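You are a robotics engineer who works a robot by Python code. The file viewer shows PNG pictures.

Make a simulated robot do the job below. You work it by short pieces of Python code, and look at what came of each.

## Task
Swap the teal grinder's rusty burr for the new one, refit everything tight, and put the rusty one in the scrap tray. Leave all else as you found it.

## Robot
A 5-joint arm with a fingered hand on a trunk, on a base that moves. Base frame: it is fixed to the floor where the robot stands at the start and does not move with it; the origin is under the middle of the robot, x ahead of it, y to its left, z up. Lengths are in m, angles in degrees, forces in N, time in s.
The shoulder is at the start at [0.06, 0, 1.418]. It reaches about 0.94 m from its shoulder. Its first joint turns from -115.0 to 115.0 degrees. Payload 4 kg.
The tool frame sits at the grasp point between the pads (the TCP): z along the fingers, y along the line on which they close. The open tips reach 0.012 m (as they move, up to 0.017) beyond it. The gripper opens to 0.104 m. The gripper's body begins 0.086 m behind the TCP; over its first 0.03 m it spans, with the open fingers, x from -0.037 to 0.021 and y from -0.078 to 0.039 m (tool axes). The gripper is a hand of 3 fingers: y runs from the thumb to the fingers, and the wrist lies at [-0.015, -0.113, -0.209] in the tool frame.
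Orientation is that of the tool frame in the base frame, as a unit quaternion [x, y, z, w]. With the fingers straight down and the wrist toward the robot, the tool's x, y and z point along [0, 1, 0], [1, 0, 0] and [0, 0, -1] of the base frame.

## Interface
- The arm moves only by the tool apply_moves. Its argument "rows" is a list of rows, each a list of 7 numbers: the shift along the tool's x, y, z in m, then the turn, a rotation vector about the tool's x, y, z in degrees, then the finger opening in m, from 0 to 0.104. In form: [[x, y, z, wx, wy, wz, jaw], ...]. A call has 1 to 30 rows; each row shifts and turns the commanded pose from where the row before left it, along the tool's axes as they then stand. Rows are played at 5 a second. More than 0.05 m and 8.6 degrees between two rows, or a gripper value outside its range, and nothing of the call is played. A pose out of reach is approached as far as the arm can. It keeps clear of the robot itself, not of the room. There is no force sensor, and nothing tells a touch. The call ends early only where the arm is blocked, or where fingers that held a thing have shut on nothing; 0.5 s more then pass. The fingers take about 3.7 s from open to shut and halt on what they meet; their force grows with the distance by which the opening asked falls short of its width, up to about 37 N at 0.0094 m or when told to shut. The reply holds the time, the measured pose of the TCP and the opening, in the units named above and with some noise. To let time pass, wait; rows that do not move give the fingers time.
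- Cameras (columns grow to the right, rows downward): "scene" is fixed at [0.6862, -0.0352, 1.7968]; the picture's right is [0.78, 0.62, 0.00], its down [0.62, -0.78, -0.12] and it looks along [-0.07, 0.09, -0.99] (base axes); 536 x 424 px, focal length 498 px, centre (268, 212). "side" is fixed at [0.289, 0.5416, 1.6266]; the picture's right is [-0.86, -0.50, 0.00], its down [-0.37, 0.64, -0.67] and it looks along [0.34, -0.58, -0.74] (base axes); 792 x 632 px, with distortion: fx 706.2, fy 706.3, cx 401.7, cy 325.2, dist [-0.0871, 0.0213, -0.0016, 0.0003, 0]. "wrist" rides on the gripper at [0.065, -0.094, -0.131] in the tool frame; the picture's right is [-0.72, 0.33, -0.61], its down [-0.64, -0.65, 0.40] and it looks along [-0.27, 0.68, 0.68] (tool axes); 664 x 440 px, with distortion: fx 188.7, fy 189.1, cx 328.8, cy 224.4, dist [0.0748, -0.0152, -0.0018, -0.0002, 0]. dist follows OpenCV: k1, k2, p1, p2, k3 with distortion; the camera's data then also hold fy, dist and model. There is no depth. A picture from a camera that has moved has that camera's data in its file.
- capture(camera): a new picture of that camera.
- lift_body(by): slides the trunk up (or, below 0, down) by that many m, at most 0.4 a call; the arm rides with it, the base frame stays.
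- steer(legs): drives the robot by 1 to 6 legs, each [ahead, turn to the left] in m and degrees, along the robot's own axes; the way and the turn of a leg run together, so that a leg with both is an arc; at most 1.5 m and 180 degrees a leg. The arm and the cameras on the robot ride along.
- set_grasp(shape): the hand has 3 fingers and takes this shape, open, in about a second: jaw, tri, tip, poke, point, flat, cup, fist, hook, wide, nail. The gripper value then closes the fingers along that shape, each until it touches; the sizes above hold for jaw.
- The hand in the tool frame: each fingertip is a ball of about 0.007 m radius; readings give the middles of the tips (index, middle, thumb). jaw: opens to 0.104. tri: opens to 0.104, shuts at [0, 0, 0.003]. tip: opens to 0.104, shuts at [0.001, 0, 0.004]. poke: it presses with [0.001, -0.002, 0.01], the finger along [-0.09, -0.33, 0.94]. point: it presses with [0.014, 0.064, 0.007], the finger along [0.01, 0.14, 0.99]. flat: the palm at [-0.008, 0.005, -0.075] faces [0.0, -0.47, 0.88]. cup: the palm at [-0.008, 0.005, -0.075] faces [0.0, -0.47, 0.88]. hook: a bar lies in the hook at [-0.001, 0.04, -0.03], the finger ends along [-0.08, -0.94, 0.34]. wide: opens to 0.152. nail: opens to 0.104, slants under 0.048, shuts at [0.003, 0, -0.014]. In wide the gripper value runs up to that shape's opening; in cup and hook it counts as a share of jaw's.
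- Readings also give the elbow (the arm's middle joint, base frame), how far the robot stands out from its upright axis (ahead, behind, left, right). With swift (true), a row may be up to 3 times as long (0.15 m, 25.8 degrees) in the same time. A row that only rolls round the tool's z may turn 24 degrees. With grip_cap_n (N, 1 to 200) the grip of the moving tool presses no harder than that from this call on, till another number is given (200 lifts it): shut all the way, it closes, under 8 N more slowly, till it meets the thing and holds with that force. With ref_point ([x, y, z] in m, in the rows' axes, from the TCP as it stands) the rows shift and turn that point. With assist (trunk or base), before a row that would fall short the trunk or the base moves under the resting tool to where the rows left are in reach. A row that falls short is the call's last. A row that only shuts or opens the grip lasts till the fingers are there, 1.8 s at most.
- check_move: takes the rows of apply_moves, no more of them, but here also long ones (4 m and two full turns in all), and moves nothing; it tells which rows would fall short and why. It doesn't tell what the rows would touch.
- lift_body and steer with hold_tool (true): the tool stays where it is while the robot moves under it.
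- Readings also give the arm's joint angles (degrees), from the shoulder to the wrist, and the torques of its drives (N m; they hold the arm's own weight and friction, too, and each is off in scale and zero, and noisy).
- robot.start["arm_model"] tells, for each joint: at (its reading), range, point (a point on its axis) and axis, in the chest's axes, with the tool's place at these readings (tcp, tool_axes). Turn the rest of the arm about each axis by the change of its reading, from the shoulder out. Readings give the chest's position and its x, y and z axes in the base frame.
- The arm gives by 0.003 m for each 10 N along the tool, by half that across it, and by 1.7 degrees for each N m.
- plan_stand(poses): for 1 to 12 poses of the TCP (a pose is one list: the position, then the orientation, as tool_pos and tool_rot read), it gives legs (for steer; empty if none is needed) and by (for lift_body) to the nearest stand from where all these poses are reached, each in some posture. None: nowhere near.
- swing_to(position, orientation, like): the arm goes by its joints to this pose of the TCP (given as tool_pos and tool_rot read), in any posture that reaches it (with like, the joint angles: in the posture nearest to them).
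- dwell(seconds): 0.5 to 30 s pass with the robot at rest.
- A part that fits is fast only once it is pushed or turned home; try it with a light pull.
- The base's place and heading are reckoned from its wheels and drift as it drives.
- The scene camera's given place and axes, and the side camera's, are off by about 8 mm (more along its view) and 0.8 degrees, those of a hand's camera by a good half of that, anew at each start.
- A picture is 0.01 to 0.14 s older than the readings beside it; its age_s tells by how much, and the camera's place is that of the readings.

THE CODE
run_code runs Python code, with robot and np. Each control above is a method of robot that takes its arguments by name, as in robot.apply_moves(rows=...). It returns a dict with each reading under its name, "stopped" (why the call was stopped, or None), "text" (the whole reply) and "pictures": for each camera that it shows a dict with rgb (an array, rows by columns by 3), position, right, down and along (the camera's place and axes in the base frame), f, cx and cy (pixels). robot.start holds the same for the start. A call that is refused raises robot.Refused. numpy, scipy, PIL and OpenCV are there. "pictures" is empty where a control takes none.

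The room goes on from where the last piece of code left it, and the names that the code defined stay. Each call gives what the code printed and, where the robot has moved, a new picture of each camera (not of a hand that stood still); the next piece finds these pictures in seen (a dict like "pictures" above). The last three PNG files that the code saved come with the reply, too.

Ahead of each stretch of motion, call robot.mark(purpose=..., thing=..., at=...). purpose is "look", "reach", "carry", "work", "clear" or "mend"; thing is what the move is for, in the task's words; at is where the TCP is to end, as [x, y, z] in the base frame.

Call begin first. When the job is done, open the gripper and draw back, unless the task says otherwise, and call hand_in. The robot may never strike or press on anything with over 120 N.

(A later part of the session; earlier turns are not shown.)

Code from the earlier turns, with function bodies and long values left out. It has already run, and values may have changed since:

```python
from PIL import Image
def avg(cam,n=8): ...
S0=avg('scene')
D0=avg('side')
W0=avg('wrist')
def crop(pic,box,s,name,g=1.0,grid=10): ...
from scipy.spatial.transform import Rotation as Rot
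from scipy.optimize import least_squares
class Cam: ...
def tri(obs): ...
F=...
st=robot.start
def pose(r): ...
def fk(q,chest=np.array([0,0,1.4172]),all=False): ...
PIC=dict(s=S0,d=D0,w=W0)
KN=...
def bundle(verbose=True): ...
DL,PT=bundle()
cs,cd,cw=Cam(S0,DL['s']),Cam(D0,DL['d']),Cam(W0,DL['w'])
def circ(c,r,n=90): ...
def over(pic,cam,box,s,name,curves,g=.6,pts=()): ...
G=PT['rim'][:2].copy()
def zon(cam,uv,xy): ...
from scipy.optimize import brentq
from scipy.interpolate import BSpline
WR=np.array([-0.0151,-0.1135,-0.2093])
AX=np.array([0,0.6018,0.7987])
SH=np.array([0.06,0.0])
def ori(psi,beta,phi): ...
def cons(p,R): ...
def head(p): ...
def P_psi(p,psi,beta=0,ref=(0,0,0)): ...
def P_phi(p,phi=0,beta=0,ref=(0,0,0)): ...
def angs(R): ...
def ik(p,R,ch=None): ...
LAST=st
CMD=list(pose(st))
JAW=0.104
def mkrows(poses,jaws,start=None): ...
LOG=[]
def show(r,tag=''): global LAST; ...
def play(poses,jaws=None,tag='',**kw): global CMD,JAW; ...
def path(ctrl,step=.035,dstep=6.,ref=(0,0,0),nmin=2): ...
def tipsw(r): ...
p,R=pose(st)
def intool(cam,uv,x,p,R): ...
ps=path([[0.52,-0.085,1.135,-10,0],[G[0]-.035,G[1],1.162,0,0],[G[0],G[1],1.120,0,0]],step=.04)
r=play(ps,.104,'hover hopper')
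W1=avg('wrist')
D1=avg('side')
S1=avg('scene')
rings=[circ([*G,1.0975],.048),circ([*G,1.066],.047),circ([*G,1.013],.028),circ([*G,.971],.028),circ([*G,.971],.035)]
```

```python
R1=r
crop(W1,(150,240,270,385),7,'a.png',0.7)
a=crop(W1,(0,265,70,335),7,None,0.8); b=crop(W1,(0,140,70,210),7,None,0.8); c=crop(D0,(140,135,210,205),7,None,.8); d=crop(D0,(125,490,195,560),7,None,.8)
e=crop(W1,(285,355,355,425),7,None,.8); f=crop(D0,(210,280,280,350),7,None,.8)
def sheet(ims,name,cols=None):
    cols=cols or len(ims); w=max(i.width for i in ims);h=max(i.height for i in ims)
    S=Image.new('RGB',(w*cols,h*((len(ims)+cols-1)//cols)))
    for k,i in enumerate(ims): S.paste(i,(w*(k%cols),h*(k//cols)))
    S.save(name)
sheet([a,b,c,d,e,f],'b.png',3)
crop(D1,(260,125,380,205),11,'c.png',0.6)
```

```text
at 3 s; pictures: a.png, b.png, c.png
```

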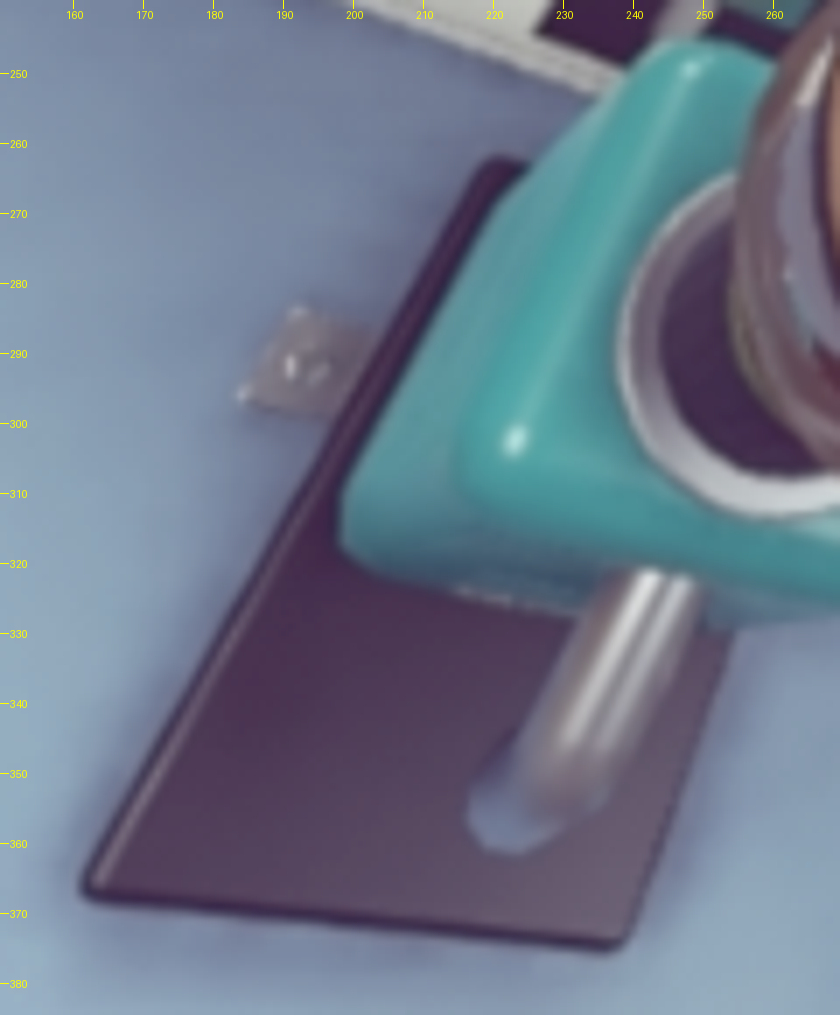

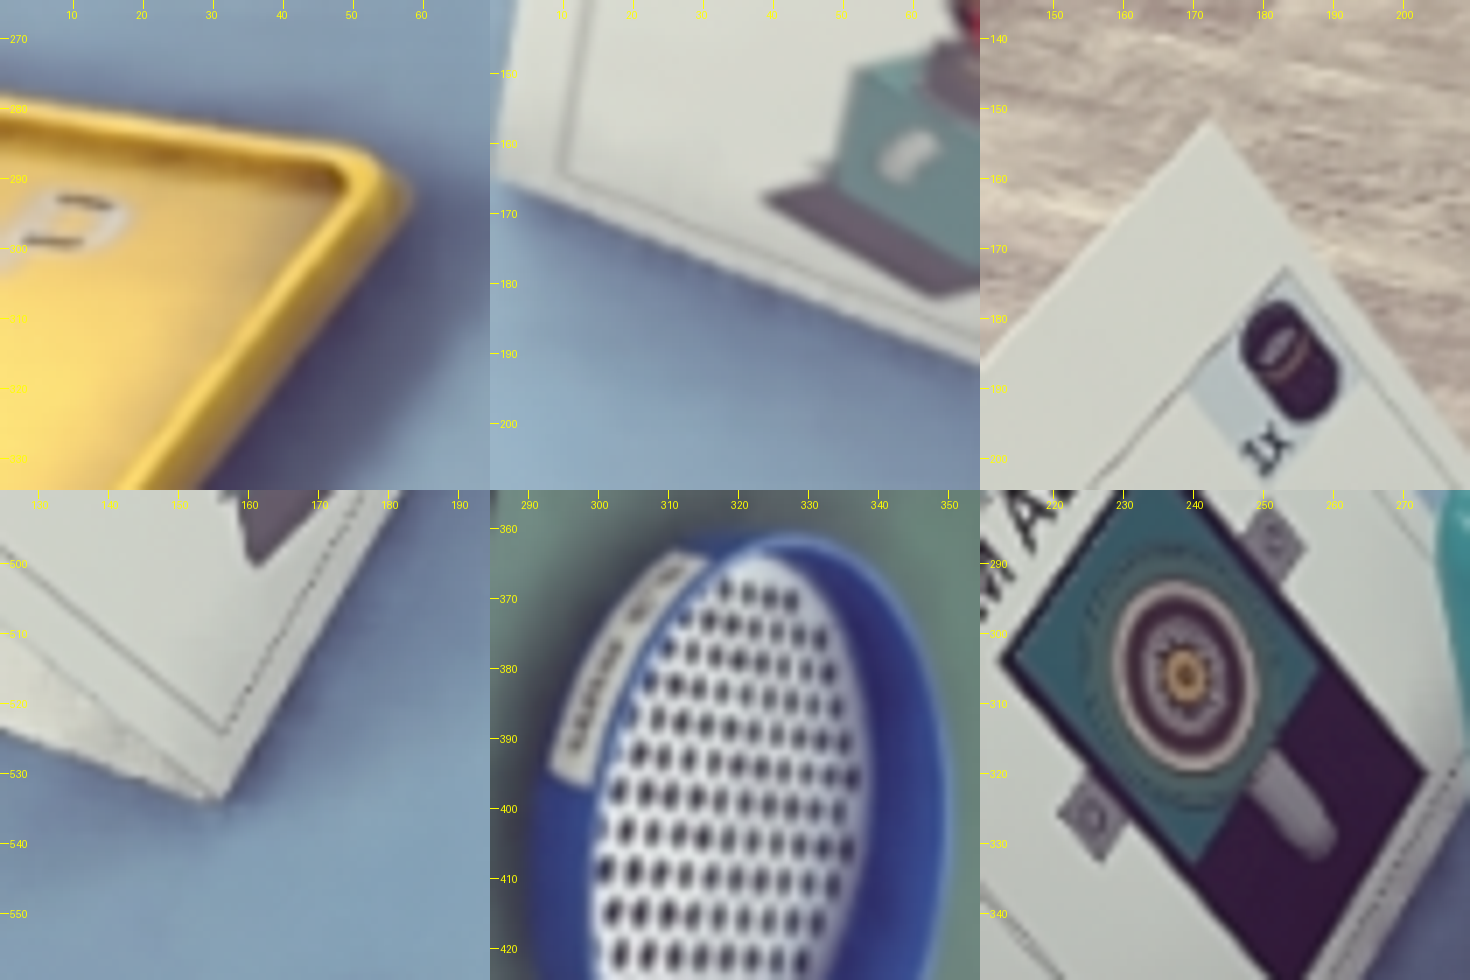

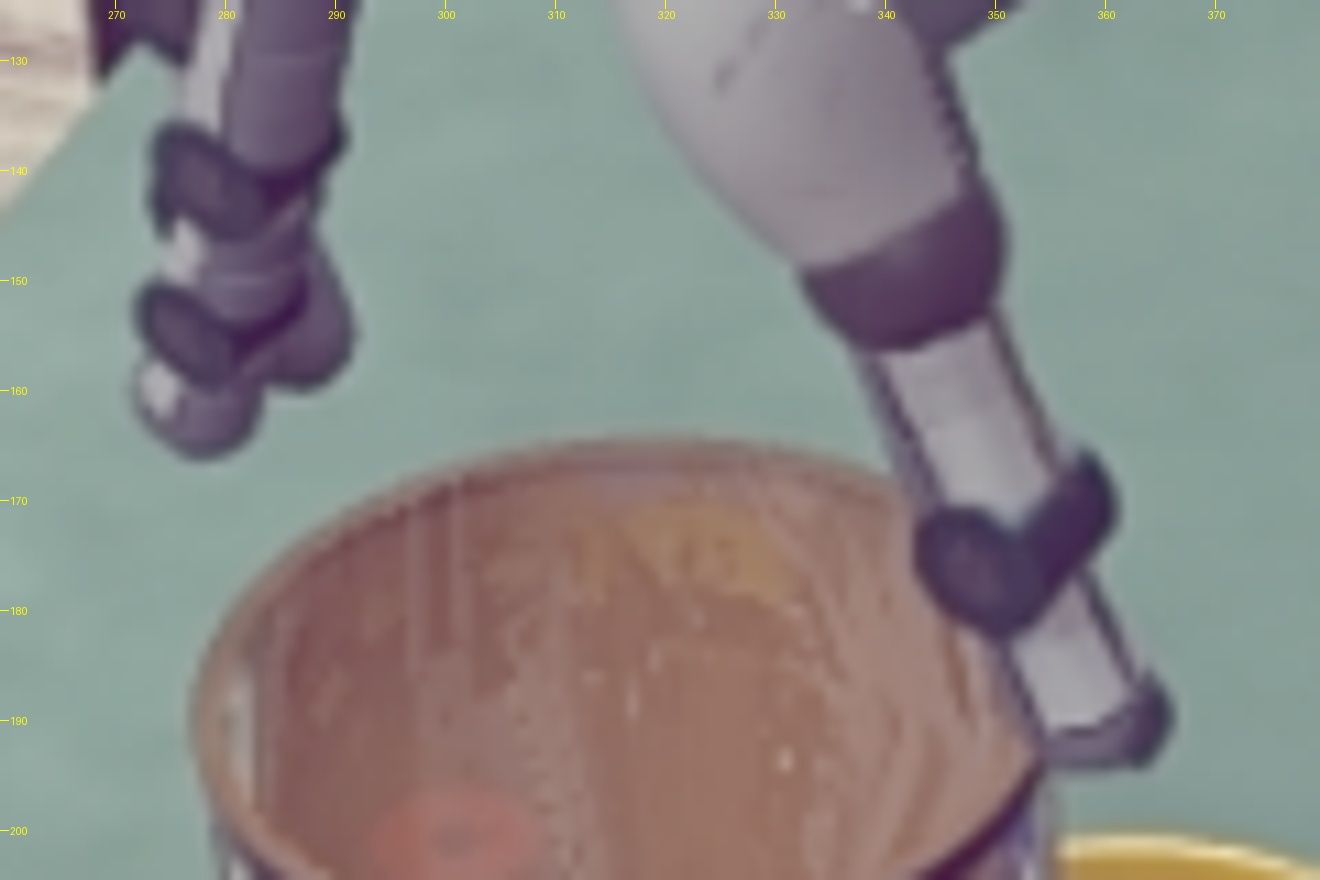

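```python
from scipy.ndimage import map_coordinates
PIC['w1']=W1
F['pl1']['w1']=(163.3,365.8);F['pl2']['w1']=(237,373);F['bolt1']['w1']=(193,291.5);F['tr3']['w1']=(51.3,288.8)
F['b1']['w1']=(0,165); F['b1']['d']=(155.7,534); F['b2']['w1']=(348,167); F['b2']['d']=(172.2,151.5)
F['fa']=dict(s=(356.9,298.8),d=(238.6,306.1),w1=(255.4,229.4))
F['fa1']=dict(s=(378.8,286.3),w1=(278.6,223.9))
F['fa2']=dict(d=(212,303.8),w1=(248.3,208.6),w=(112,26.5))
F['fa1']=dict(s=(362.3,323),w1=(278.6,223.9)); F['fa2']['s']=(378.8,286.3)
F['fa3']=dict(s=(345,273.3),w1=(225.8,244.2),w=(96.7,80.5),d=(254,351.5))
t1=tipsw(R1)
KN+=[('d',D1,t1[0],(277.3,161.2),.8),('d',D1,t1[1],(286,154.8),.8),('d',D1,t1[2],(359.3,188.5),.8),('w',W1,t1[1],(350.8,227.8),1.0)]
DL,PT=bundle()
cs,cd,cw,cw1=Cam(S0,DL['s']),Cam(D0,DL['d']),Cam(W0,DL['w']),Cam(W1,DL['w'])
G=PT['rim'][:2].copy(); zr=PT['rim'][2]
print(); 
for n,a,b in [('rim',(276.7,190),(355.6,187)),('cyl',(281,212),(356,207)),('collar top',(299.6,241),(343,239)),('collar bot',(303.3,264),(345,262)),('flange',(297.6,265),(350,263))]:
    print(n,np.round(zon(cd,a,G),4),np.round(zon(cd,b,G),4))
dz=zr-1.0964
rings=[circ([*G,1.0975+dz],.048),circ([*G,1.066+dz],.047),circ([*G,1.013+dz],.028),circ([*G,.971+dz],.028),circ([*G,.971+dz],.035)]
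over(W1,cw1,(200,160,400,360),6,'a.png',rings,pts=t1)
over(D1,cd,(250,120,400,300),6,'b.png',rings,pts=t1)
over(W0,cw,(130,0,270,110),7,'c.png',rings)
```

```text
24.54334951673183 [[ 0.0072 -0.0038  0.0056  0.0049  0.0079  0.    ]
 [-0.0026  0.0028 -0.0038 -0.0037  0.009  -0.002 ]
 [-0.0029 -0.0022 -0.0063  0.0002 -0.0083 -0.0036]]
card1 [0.7046 0.3801 0.8006] [0.0012 0.0013 0.0016]
card2 [0.6274 0.3617 0.8006] [0.0012 0.0013 0.0017]
card3 [0.6856 0.4578 0.8006] [0.0013 0.0014 0.0017]
burr [0.6587 0.4001 0.828 ] [0.0013 0.0013 0.0025]
pl1 [0.6133 0.0191 0.8126] [0.0009 0.0011 0.0013]
pl2 [ 0.6364 -0.0899  0.8125] [0.001  0.0013 0.0013]
bolt1 [0.7138 0.0563 0.803 ] [0.001  0.0012 0.0015]
bolt2 [ 0.7422 -0.0856  0.803 ] [0.0015 0.0015 0.0015]
rim [ 0.729  -0.0141  1.0953] [0.0012 0.0012 0.0015]
tc [ 0.5319 -0.1916  0.7991] [0.0012 0.0016 0.0015]
b1 [0.7446 0.3626 0.8018] [0.001  0.0013 0.002 ]
b2 [ 0.9803 -0.0166  1.0616] [0.0015 0.0012 0.0017]
tr1 [0.516  0.2746 0.8221] [0.0011 0.0012 0.0016]
tr2 [0.605  0.3049 0.8221] [0.0011 0.0012 0.0017]
tr3 [0.6442 0.1885 0.8221] [0.0008 0.0011 0.0016]
tr4 [0.5556 0.1578 0.822 ] [0.001  0.0013 0.0017]
blue [ 0.6509 -0.2742  0.8394] [0.0013 0.0019 0.0025]
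orange [ 0.9466 -0.1846  0.8157] [0.0017 0.0018 0.0024]
fa [0.8516 0.0425 0.8702] [0.0013 0.0013 0.0021]
fa1 [0.8787 0.0125 0.8997] [0.002  0.0013 0.0042]
fa2 [0.8625 0.0802 0.9038] [0.0011 0.0012 0.0017]
fa3 [0.8126 0.0696 0.8167] [0.0012 0.0012 0.0017]
s [ 0.2 -0.8] s [-0.2 -0.9] s [-0.  -0.3] d [1.9 1.2] d [ 0.8 -0.4] w [0.2 1.4] w [ 0.4 -2.6] d [ 0.9 -0.3] d [-0.3 -0.4] d [-1.9  0.5] w [-1.2 -0.4] 
rim [1.0998 0.0484] [1.0943 0.0483]
cyl [1.0653 0.0471] [1.063  0.0476]
collar top [1.0133 0.0287] [1.01   0.0284]
collar bot [0.9719 0.0277] [0.9685 0.0289]
flange [0.9716 0.0355] [0.9664 0.0356]
at 3 s; pictures: a.png, b.png, c.png
```

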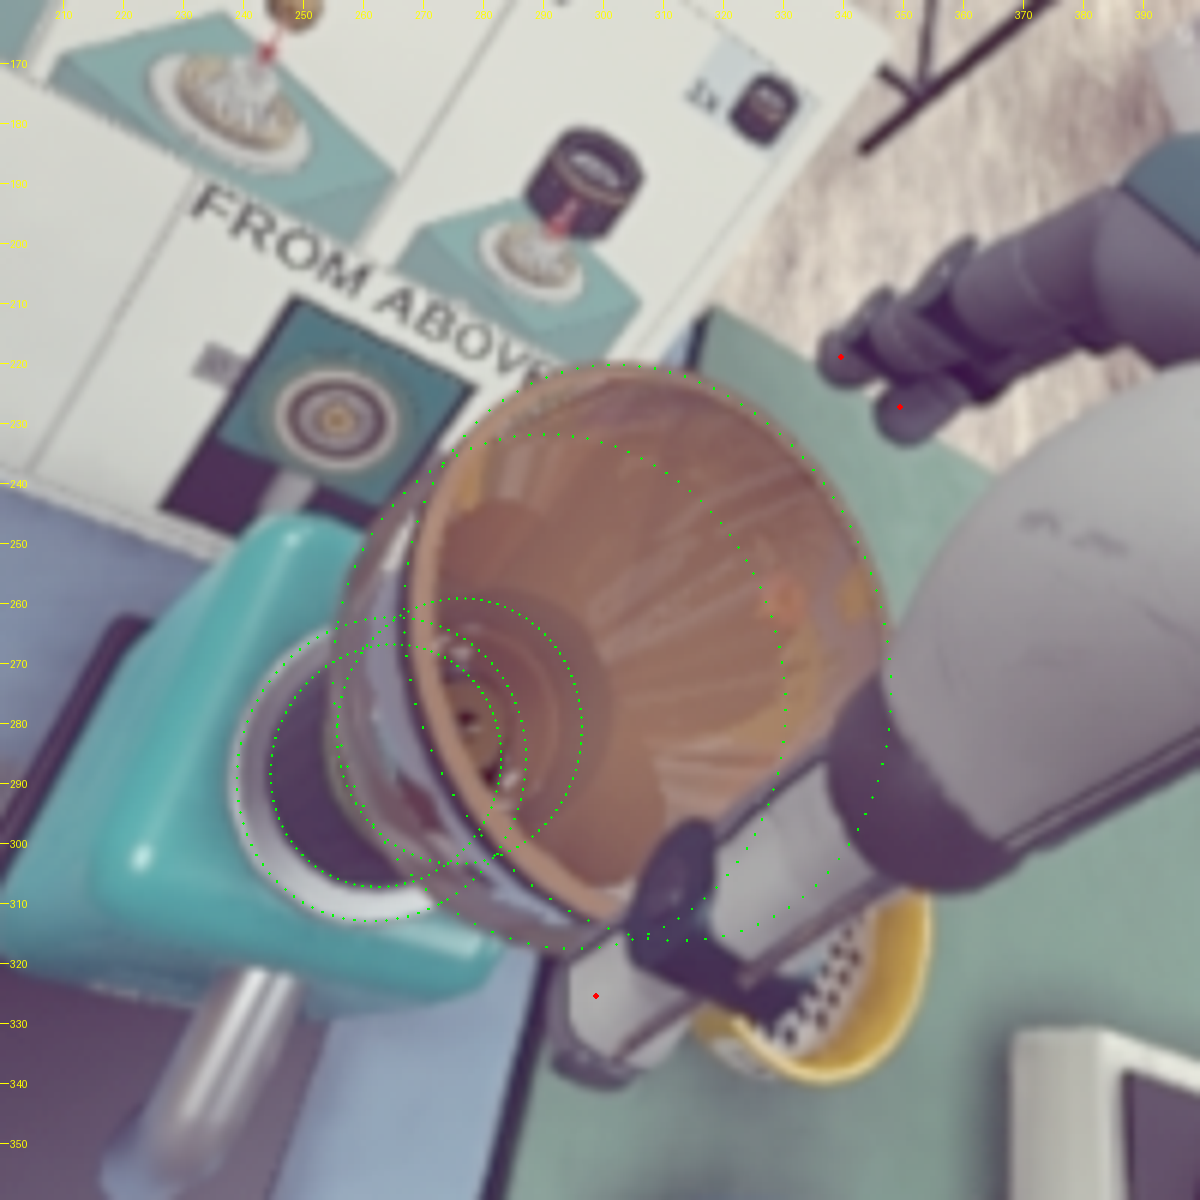

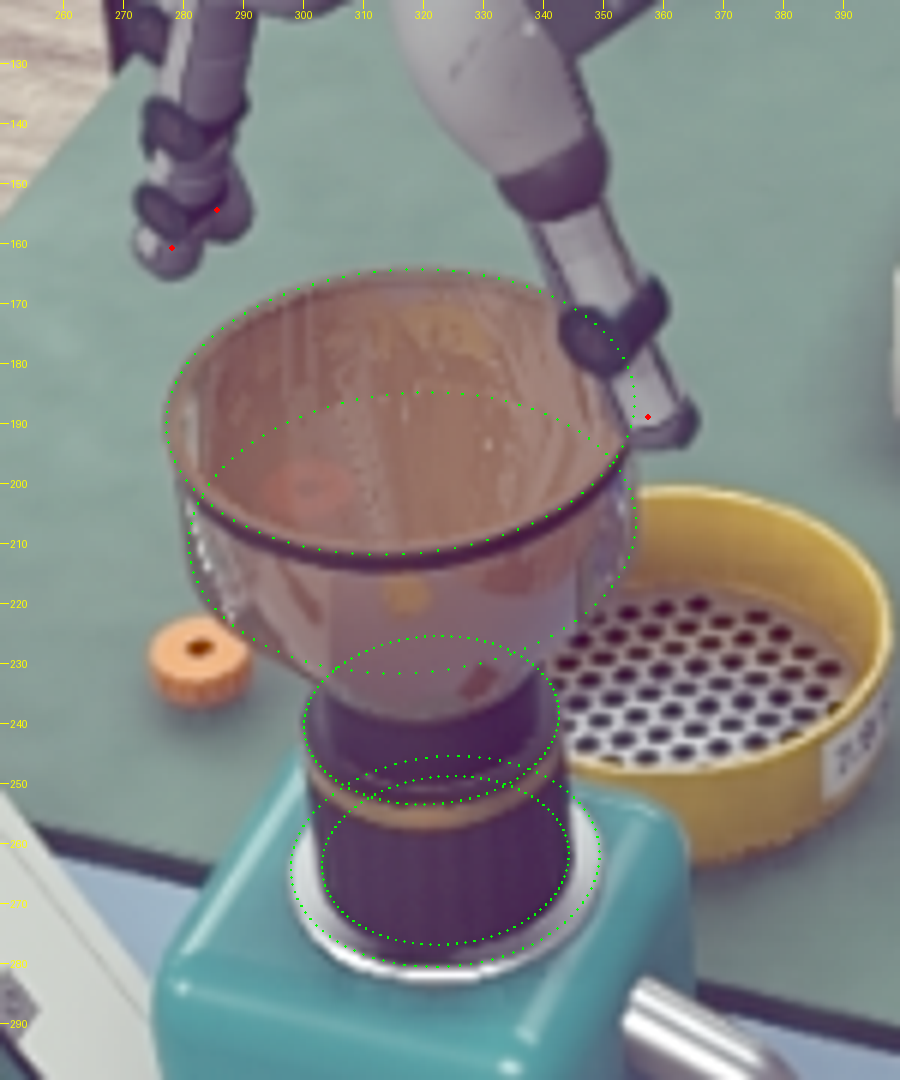

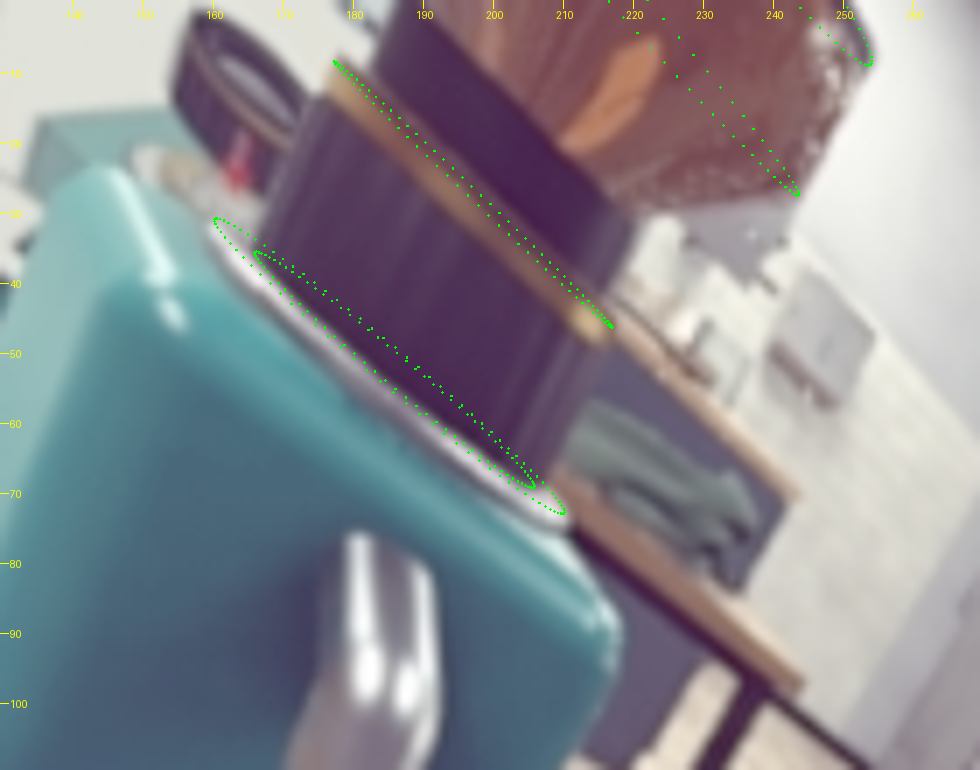

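```python
def sync(r=None):
    global CMD
    CMD=list(pose(r or LAST))
sync()
r=robot.set_grasp(shape='wide'); show(r,'wide'); print(r['fingertips'])
ZH=1.092
robot.mark(purpose='reach',thing='hopper of the teal grinder',at=[float(G[0]),float(G[1]),ZH])
ps=[P_phi([G[0],G[1]+.001,z]) for z in (1.114,1.106,1.099,1.094,ZH)]
r=play(ps,[.14,.13,.125,.12,.12],'down'); print(r['fingertips'])
r=play([CMD],0.08,'grip',grip_cap_n=25); print(r['fingertips'])
def look(n=4,cams='wds'):
    global Wp,Dp,Sp,cwp
    if 'w' in cams: Wp=avg('wrist',n); cwp=Cam(Wp,DL['w'])
    if 'd' in cams: Dp=avg('side',n)
    if 's' in cams: Sp=avg('scene',n)
look()
over(Wp,cwp,(220,170,400,360),5,'a.png',rings,pts=tipsw(r))
over(Dp,cd,(250,120,400,300),5,'b.png',rings,pts=tipsw(r))
print(tipsw(r)-[*G,0])
```

```text
wide t4.3 p [ 0.7267 -0.0174  1.1197] ang [-2.8 -0.   0. ] err mm [-0.2  0.   0.3] deg [ 0.1 -0.1  0. ] w 0.1504 tq [0.57, -20.73, -6.86, -0.57, -0.11] 
[[0.006, 0.083, -0.0135], [-0.0109, 0.082, -0.0124], [-0.0005, -0.0826, -0.0139]]
down t5.8 p [ 0.7285 -0.0136  1.0919] ang [-2.8 -0.1  0.1] err mm [-0.5 -0.5 -0.1] deg [ 0.1 -0.1 -0.3] w 0.1223 tq [0.56, -21.4, -6.4, -0.57, -0.12] 
[[0.0062, 0.0619, -0.0012], [-0.0107, 0.0652, -0.0004], [0.0004, -0.0645, -0.002]]
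grip t7.3 p [ 0.7275 -0.0146  1.093 ] ang [-2.8  0.1  0.1] err mm [-1.5 -1.5  1. ] deg [ 0.1  0.1 -0.3] w 0.0878 tq [0.52, -20.22, -7.11, -0.61, -0.11] 
[[0.0065, 0.048, 0.0032], [-0.0112, 0.0493, 0.0041], [-0.0006, -0.0547, 0.0024]]
[[ 0.0468  0.0037  1.0897]
 [ 0.0472 -0.014   1.0888]
 [-0.0561  0.0016  1.0907]]
at 7 s; pictures: scene, wrist, side, a.png, b.png
```

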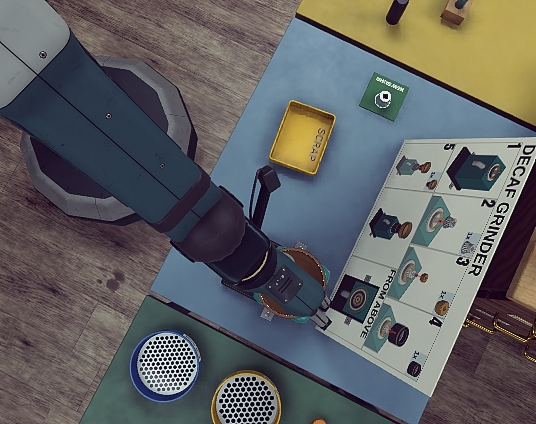

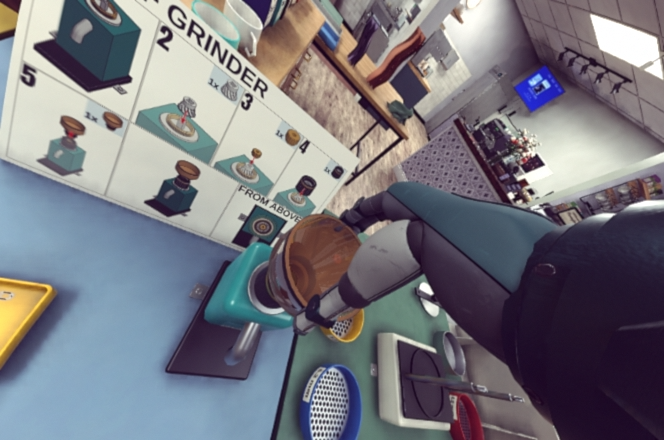

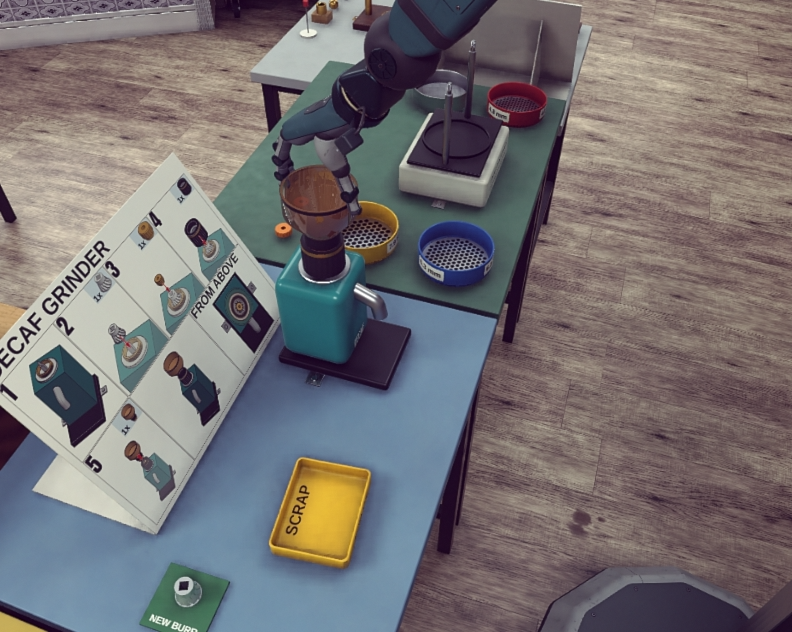

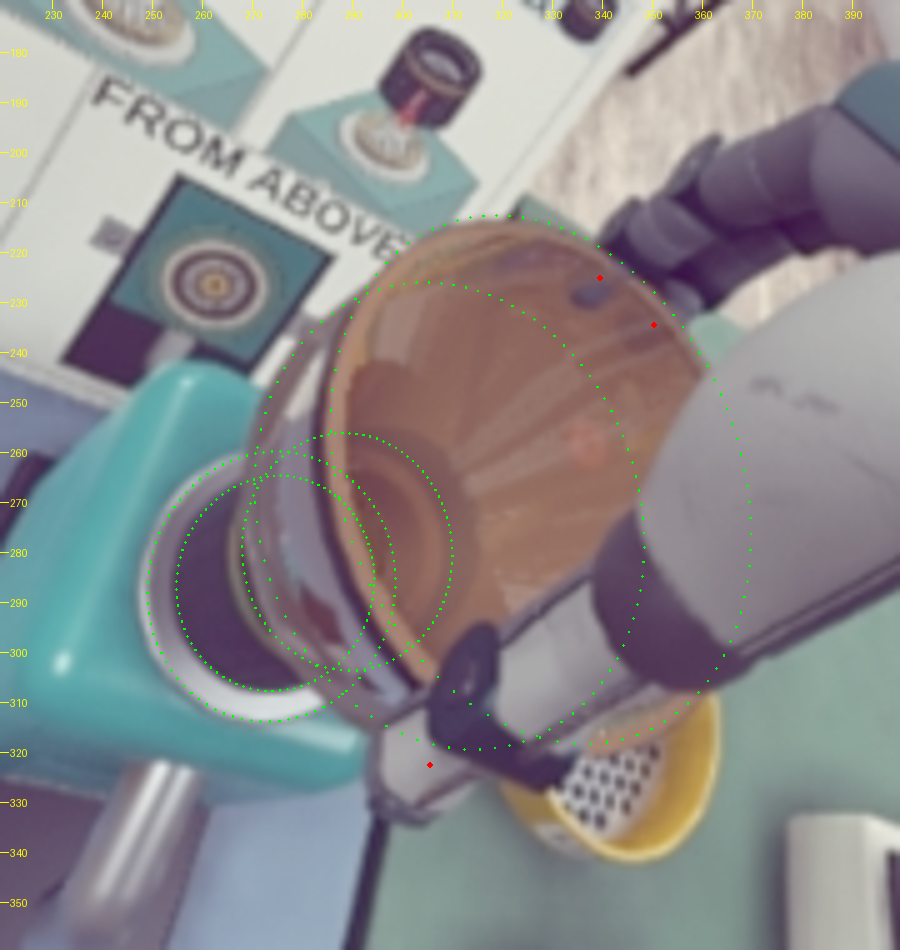

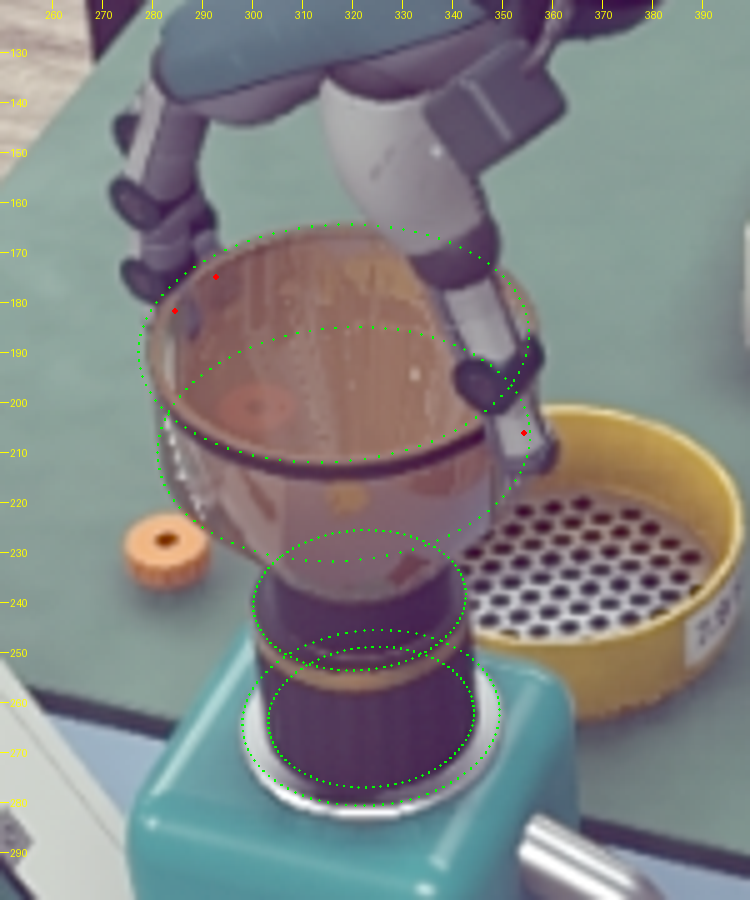

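```python
RG=r; WG,DG,SG=Wp,Dp,Sp
robot.mark(purpose='work',thing='hopper of the teal grinder',at=[float(G[0]),float(G[1]),ZH+.035])
def line(d,n):
    p,R=CMD; return [(p+np.array(d)*(i+1)/n,R) for i in range(n)]
r=play(line([0.001,0,.007],3),tag='pull'); print(r['fingertips'])
look()
a=over(Dp,cd,(250,120,400,300),5,None,rings,pts=tipsw(r))
b=over(DG,cd,(250,120,400,300),5,None,rings)
sheet([b,a],'a.png')
```

```text
pull t8.2 p [ 0.7277 -0.0147  1.0979] ang [-2.8  0.1  0.1] err mm [-2.3 -1.6 -1.1] deg [ 0.1  0.1 -0.3] w 0.0886 tq [0.49, -21.86, -7.65, -0.76, -0.09] 
[[0.0065, 0.048, 0.0032], [-0.0112, 0.0493, 0.0041], [-0.0006, -0.0547, 0.0024]]
at 8 s; pictures: scene, wrist, side, a.png
```

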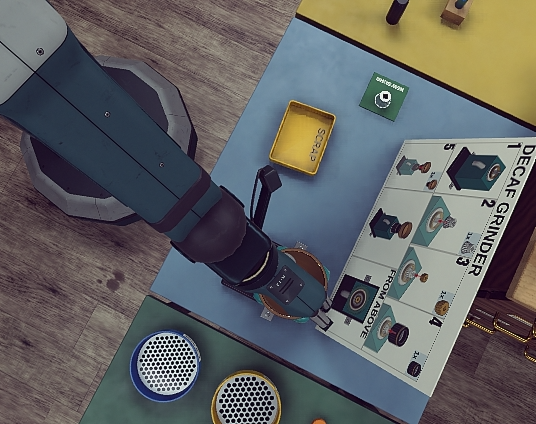

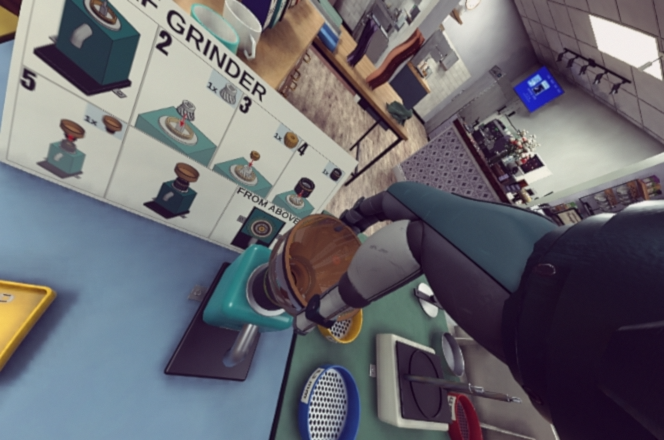

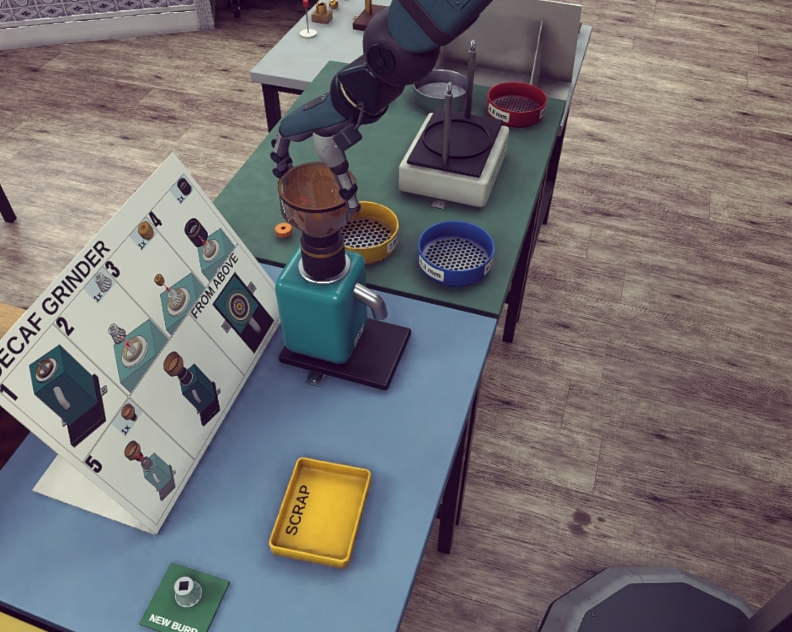

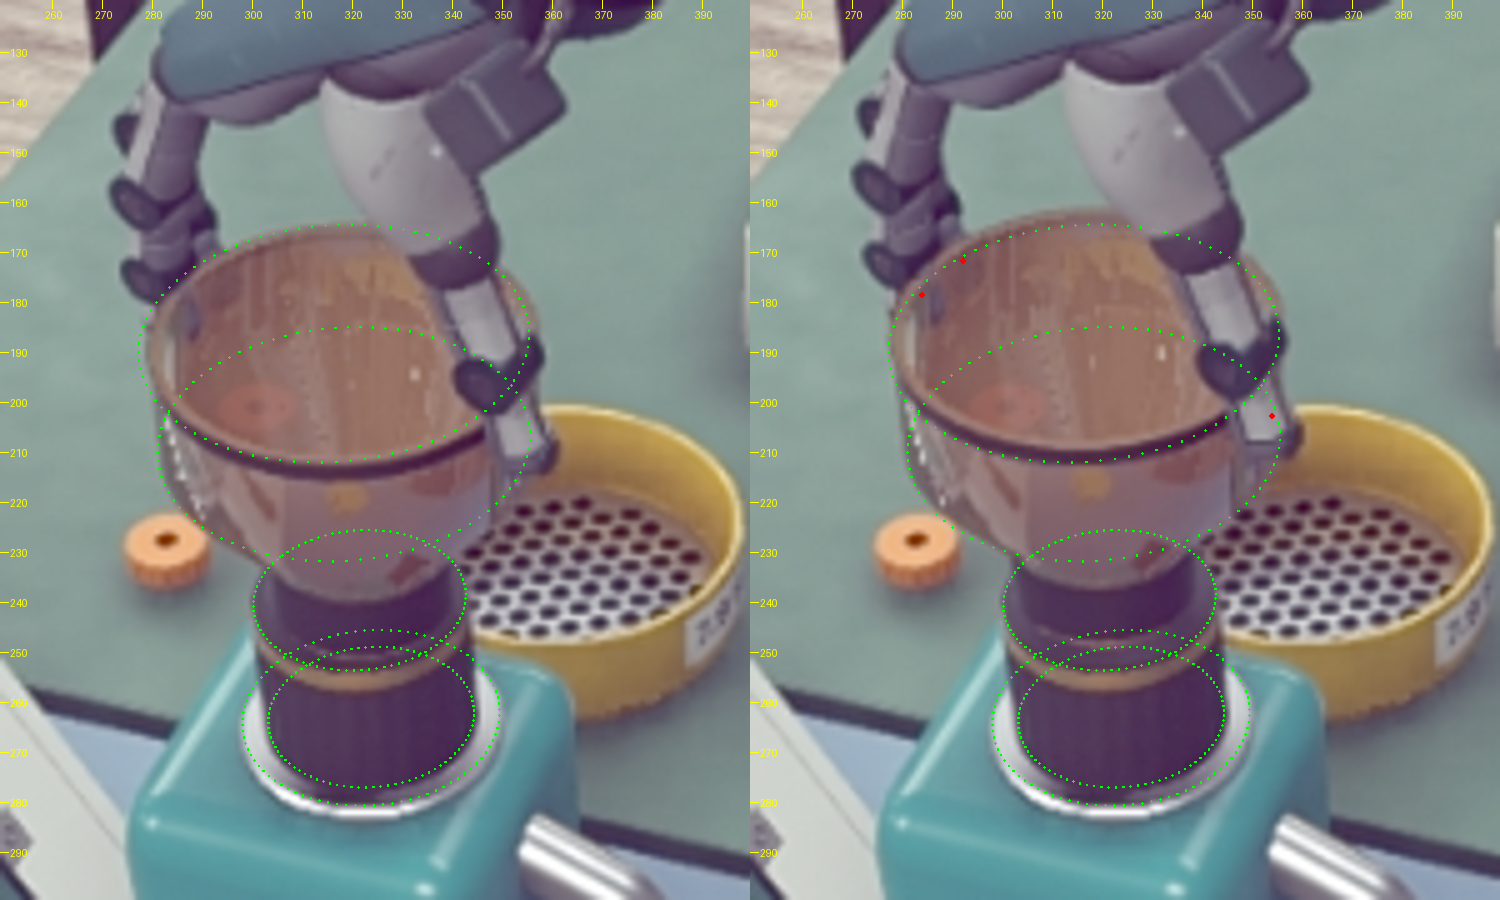

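```python
p0,R0=CMD
ps=[(p0+[0,0,d],R0) for d in (.004,.011,.02,.03,.038,.042)]
r=play(ps,tag='lift'); print(r['fingertips'])
look()
dzh=pose(r)[0][2]-1.093
rg=[circ([*G,1.0962+dzh],.048),circ([*G,1.015+dzh],.025),circ([*G,1.003+dzh],.022)]
a=over(Dp,cd,(260,120,380,300),7,'a.png',rg,g=.5)
over(Wp,cwp,(220,190,380,350),6,'b.png',rg,g=.5)
```

```text
lift t9.9 p [ 0.7291 -0.0137  1.142 ] ang [-2.8 -0.1  0.1] err mm [-0.9 -0.6  1. ] deg [ 0.1 -0.1 -0.3] w 0.0886 tq [0.18, -20.93, -7.41, -0.54, -0.08] 
[[0.0065, 0.048, 0.0032], [-0.0112, 0.0493, 0.0041], [-0.0006, -0.0547, 0.0024]]
at 10 s; pictures: scene, wrist, side, a.png, b.png
```

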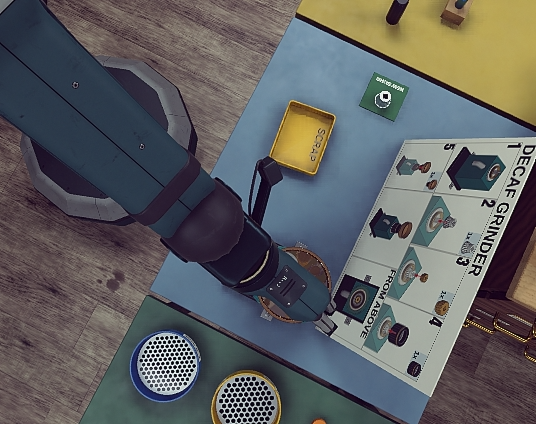

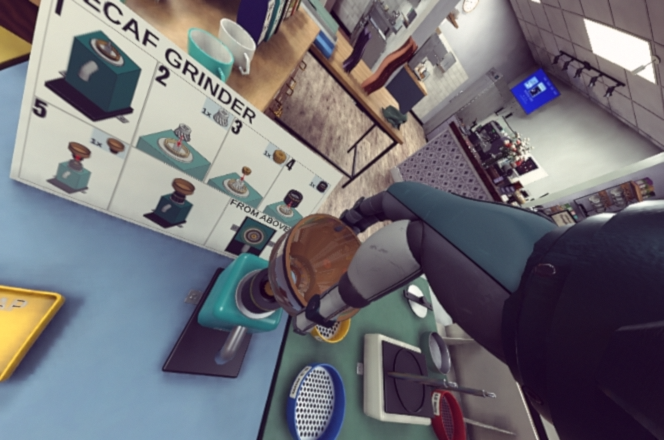

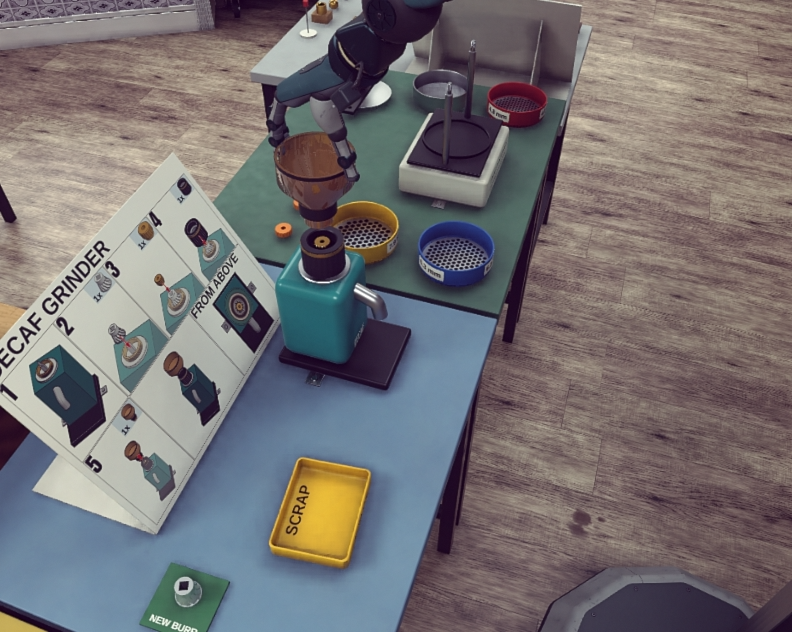

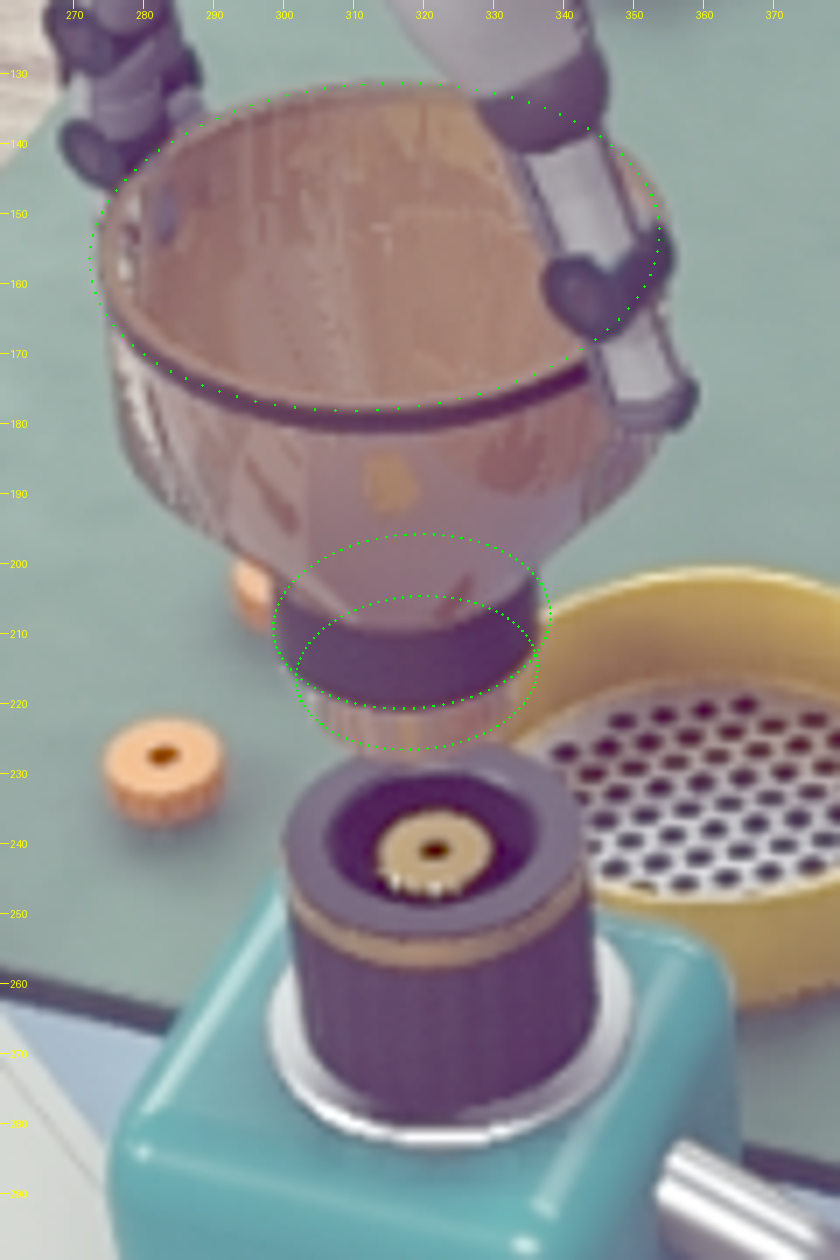

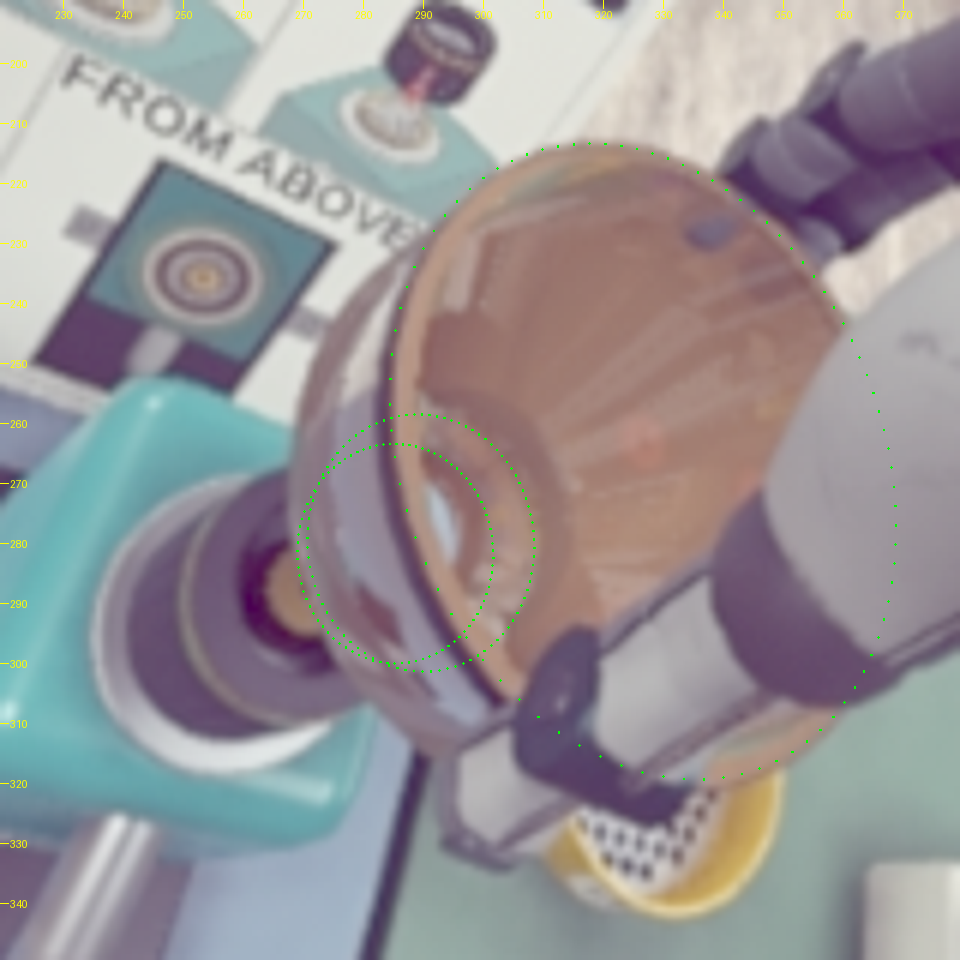

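```python
WHL,DHL,RHL=Wp,Dp,r
HP=np.array([0.705,0.165])
robot.mark(purpose='carry',thing='hopper of the teal grinder',at=[*map(float,HP),0.894])
ps=path([[0.712,0.16,1.145,0,0],[*HP,0.98,0,0],[*HP,0.900,0,0]],step=.028)
ps+=[P_phi([*HP,z]) for z in (.897,.895)]
print(robot.check_move(rows=mkrows(ps,JAW))['text'])
r=play(ps,tag='carry hopper'); print(r['fingertips'])
look()
p=pose(r)[0]; c=p[:2]+[-.001,0]
rg=[circ([*c,p[2]+.0032],.048),circ([*c,p[2]-.078],.024),circ([*c,.7995],.019)]
u=cd.proj([*c,.85]).astype(int)
a=over(Dp,cd,(u[0]-60,u[1]-70,u[0]+60,u[1]+60),7,'a.png',rg,g=.6)
```

```text
every row is in reach
fingertips at the last pose, as now bent (base frame): [[0.75, 0.181, 0.891], [0.755, 0.165, 0.891], [0.651, 0.152, 0.892]]
carry hopper t13.8 p [0.7016 0.1643 0.8944] ang [12.8  0.1  0.3] err mm [-3.4 -0.7 -0.6] deg [ 0.2  0.1 -0.2] w 0.0886 tq [0.18, -22.18, -6.39, -0.75, -0.09] 
[[0.0055, 0.0484, 0.0037], [-0.0108, 0.0477, 0.004], [-0.0006, -0.0547, 0.0024]]
at 14 s; pictures: scene, wrist, side, a.png
```

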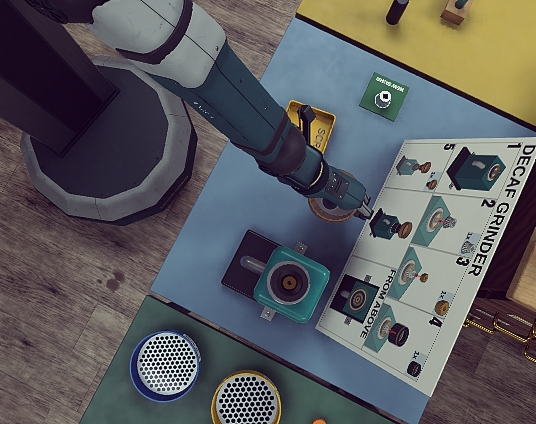

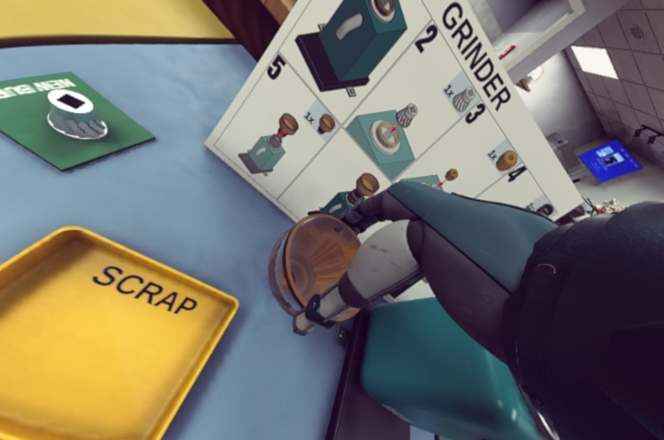

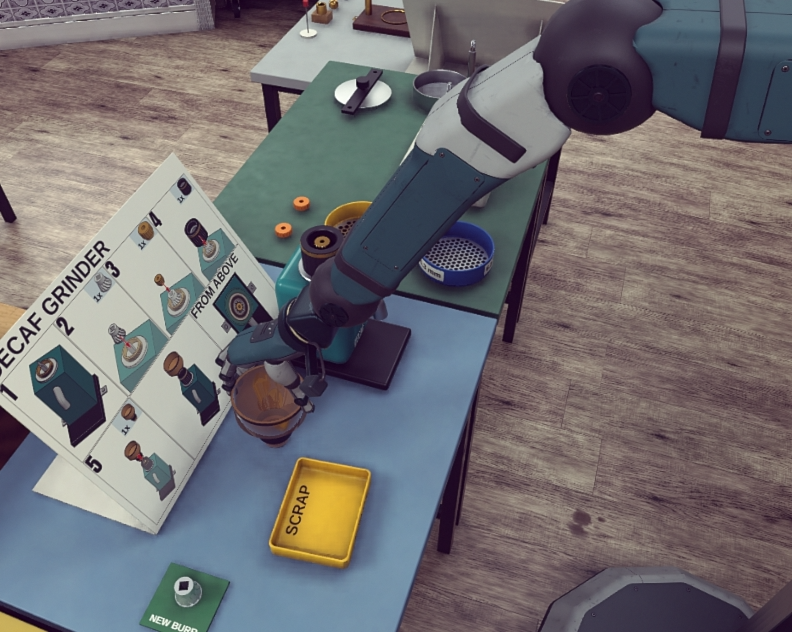

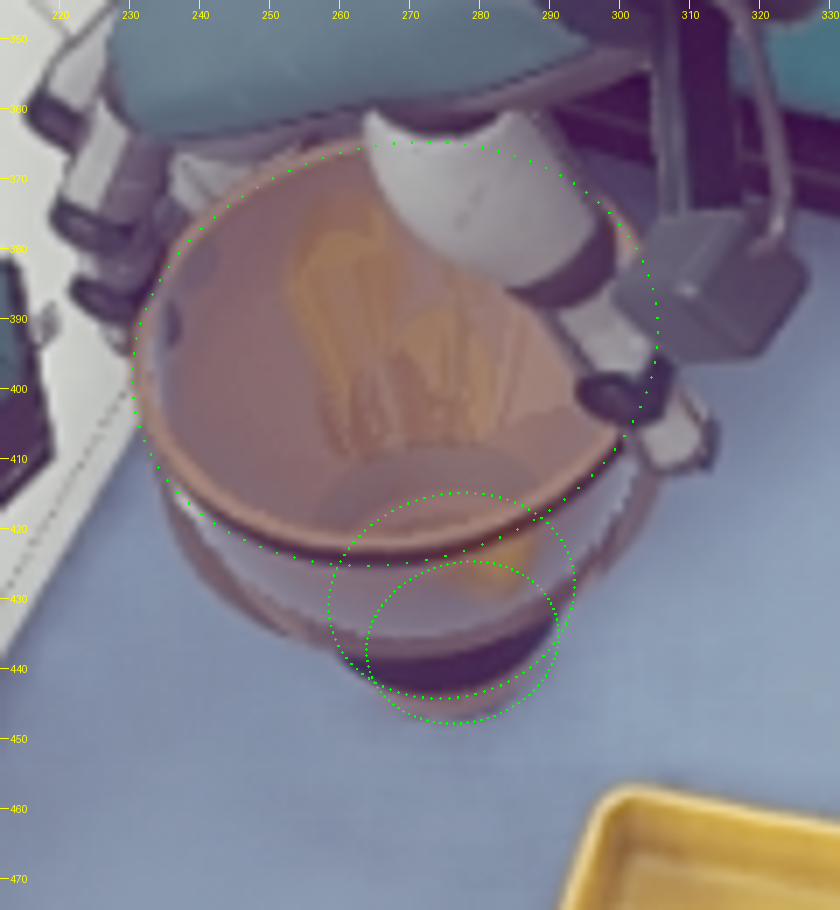

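```python
W2,S2,D2,R2=avg('wrist'),avg('scene',12),avg('side'),r
r=play(line([0,0,-.003],2),tag='touch'); print(r['fingertips'],r['joint angles'],r['chest position'])
print(fk(r['joint angles'],np.array(r['chest position']))[0])
look()
sheet([crop(W2,(250,190,380,350),5,None,.6),crop(Wp,(250,190,380,350),5,None,.6)],'a.png')
crop(S2,(260,252,320,312),14,'b.png',.5)
crop(W2,(0,55,170,185),7,'c.png',.8)
```

```text
touch t14.7 p [0.7043 0.1662 0.8933] ang [12.8  0.1  0.1] err mm [-0.7  1.2  1.3] deg [ 0.1  0.1 -0.2] w 0.0886 tq [0.66, -19.4, -5.18, -0.2, -0.14] 
[[0.0055, 0.0484, 0.0037], [-0.0108, 0.0477, 0.004], [-0.0002, -0.0562, 0.0032]] [-13.0, 88.4, 0.0, 61.4, 0.0, -6.8, 0.2] [-0.0002, -0.0008, 1.4173]
[0.7038 0.1635 0.8925]
at 15 s; pictures: scene, wrist, side, a.png, b.png, c.png
```

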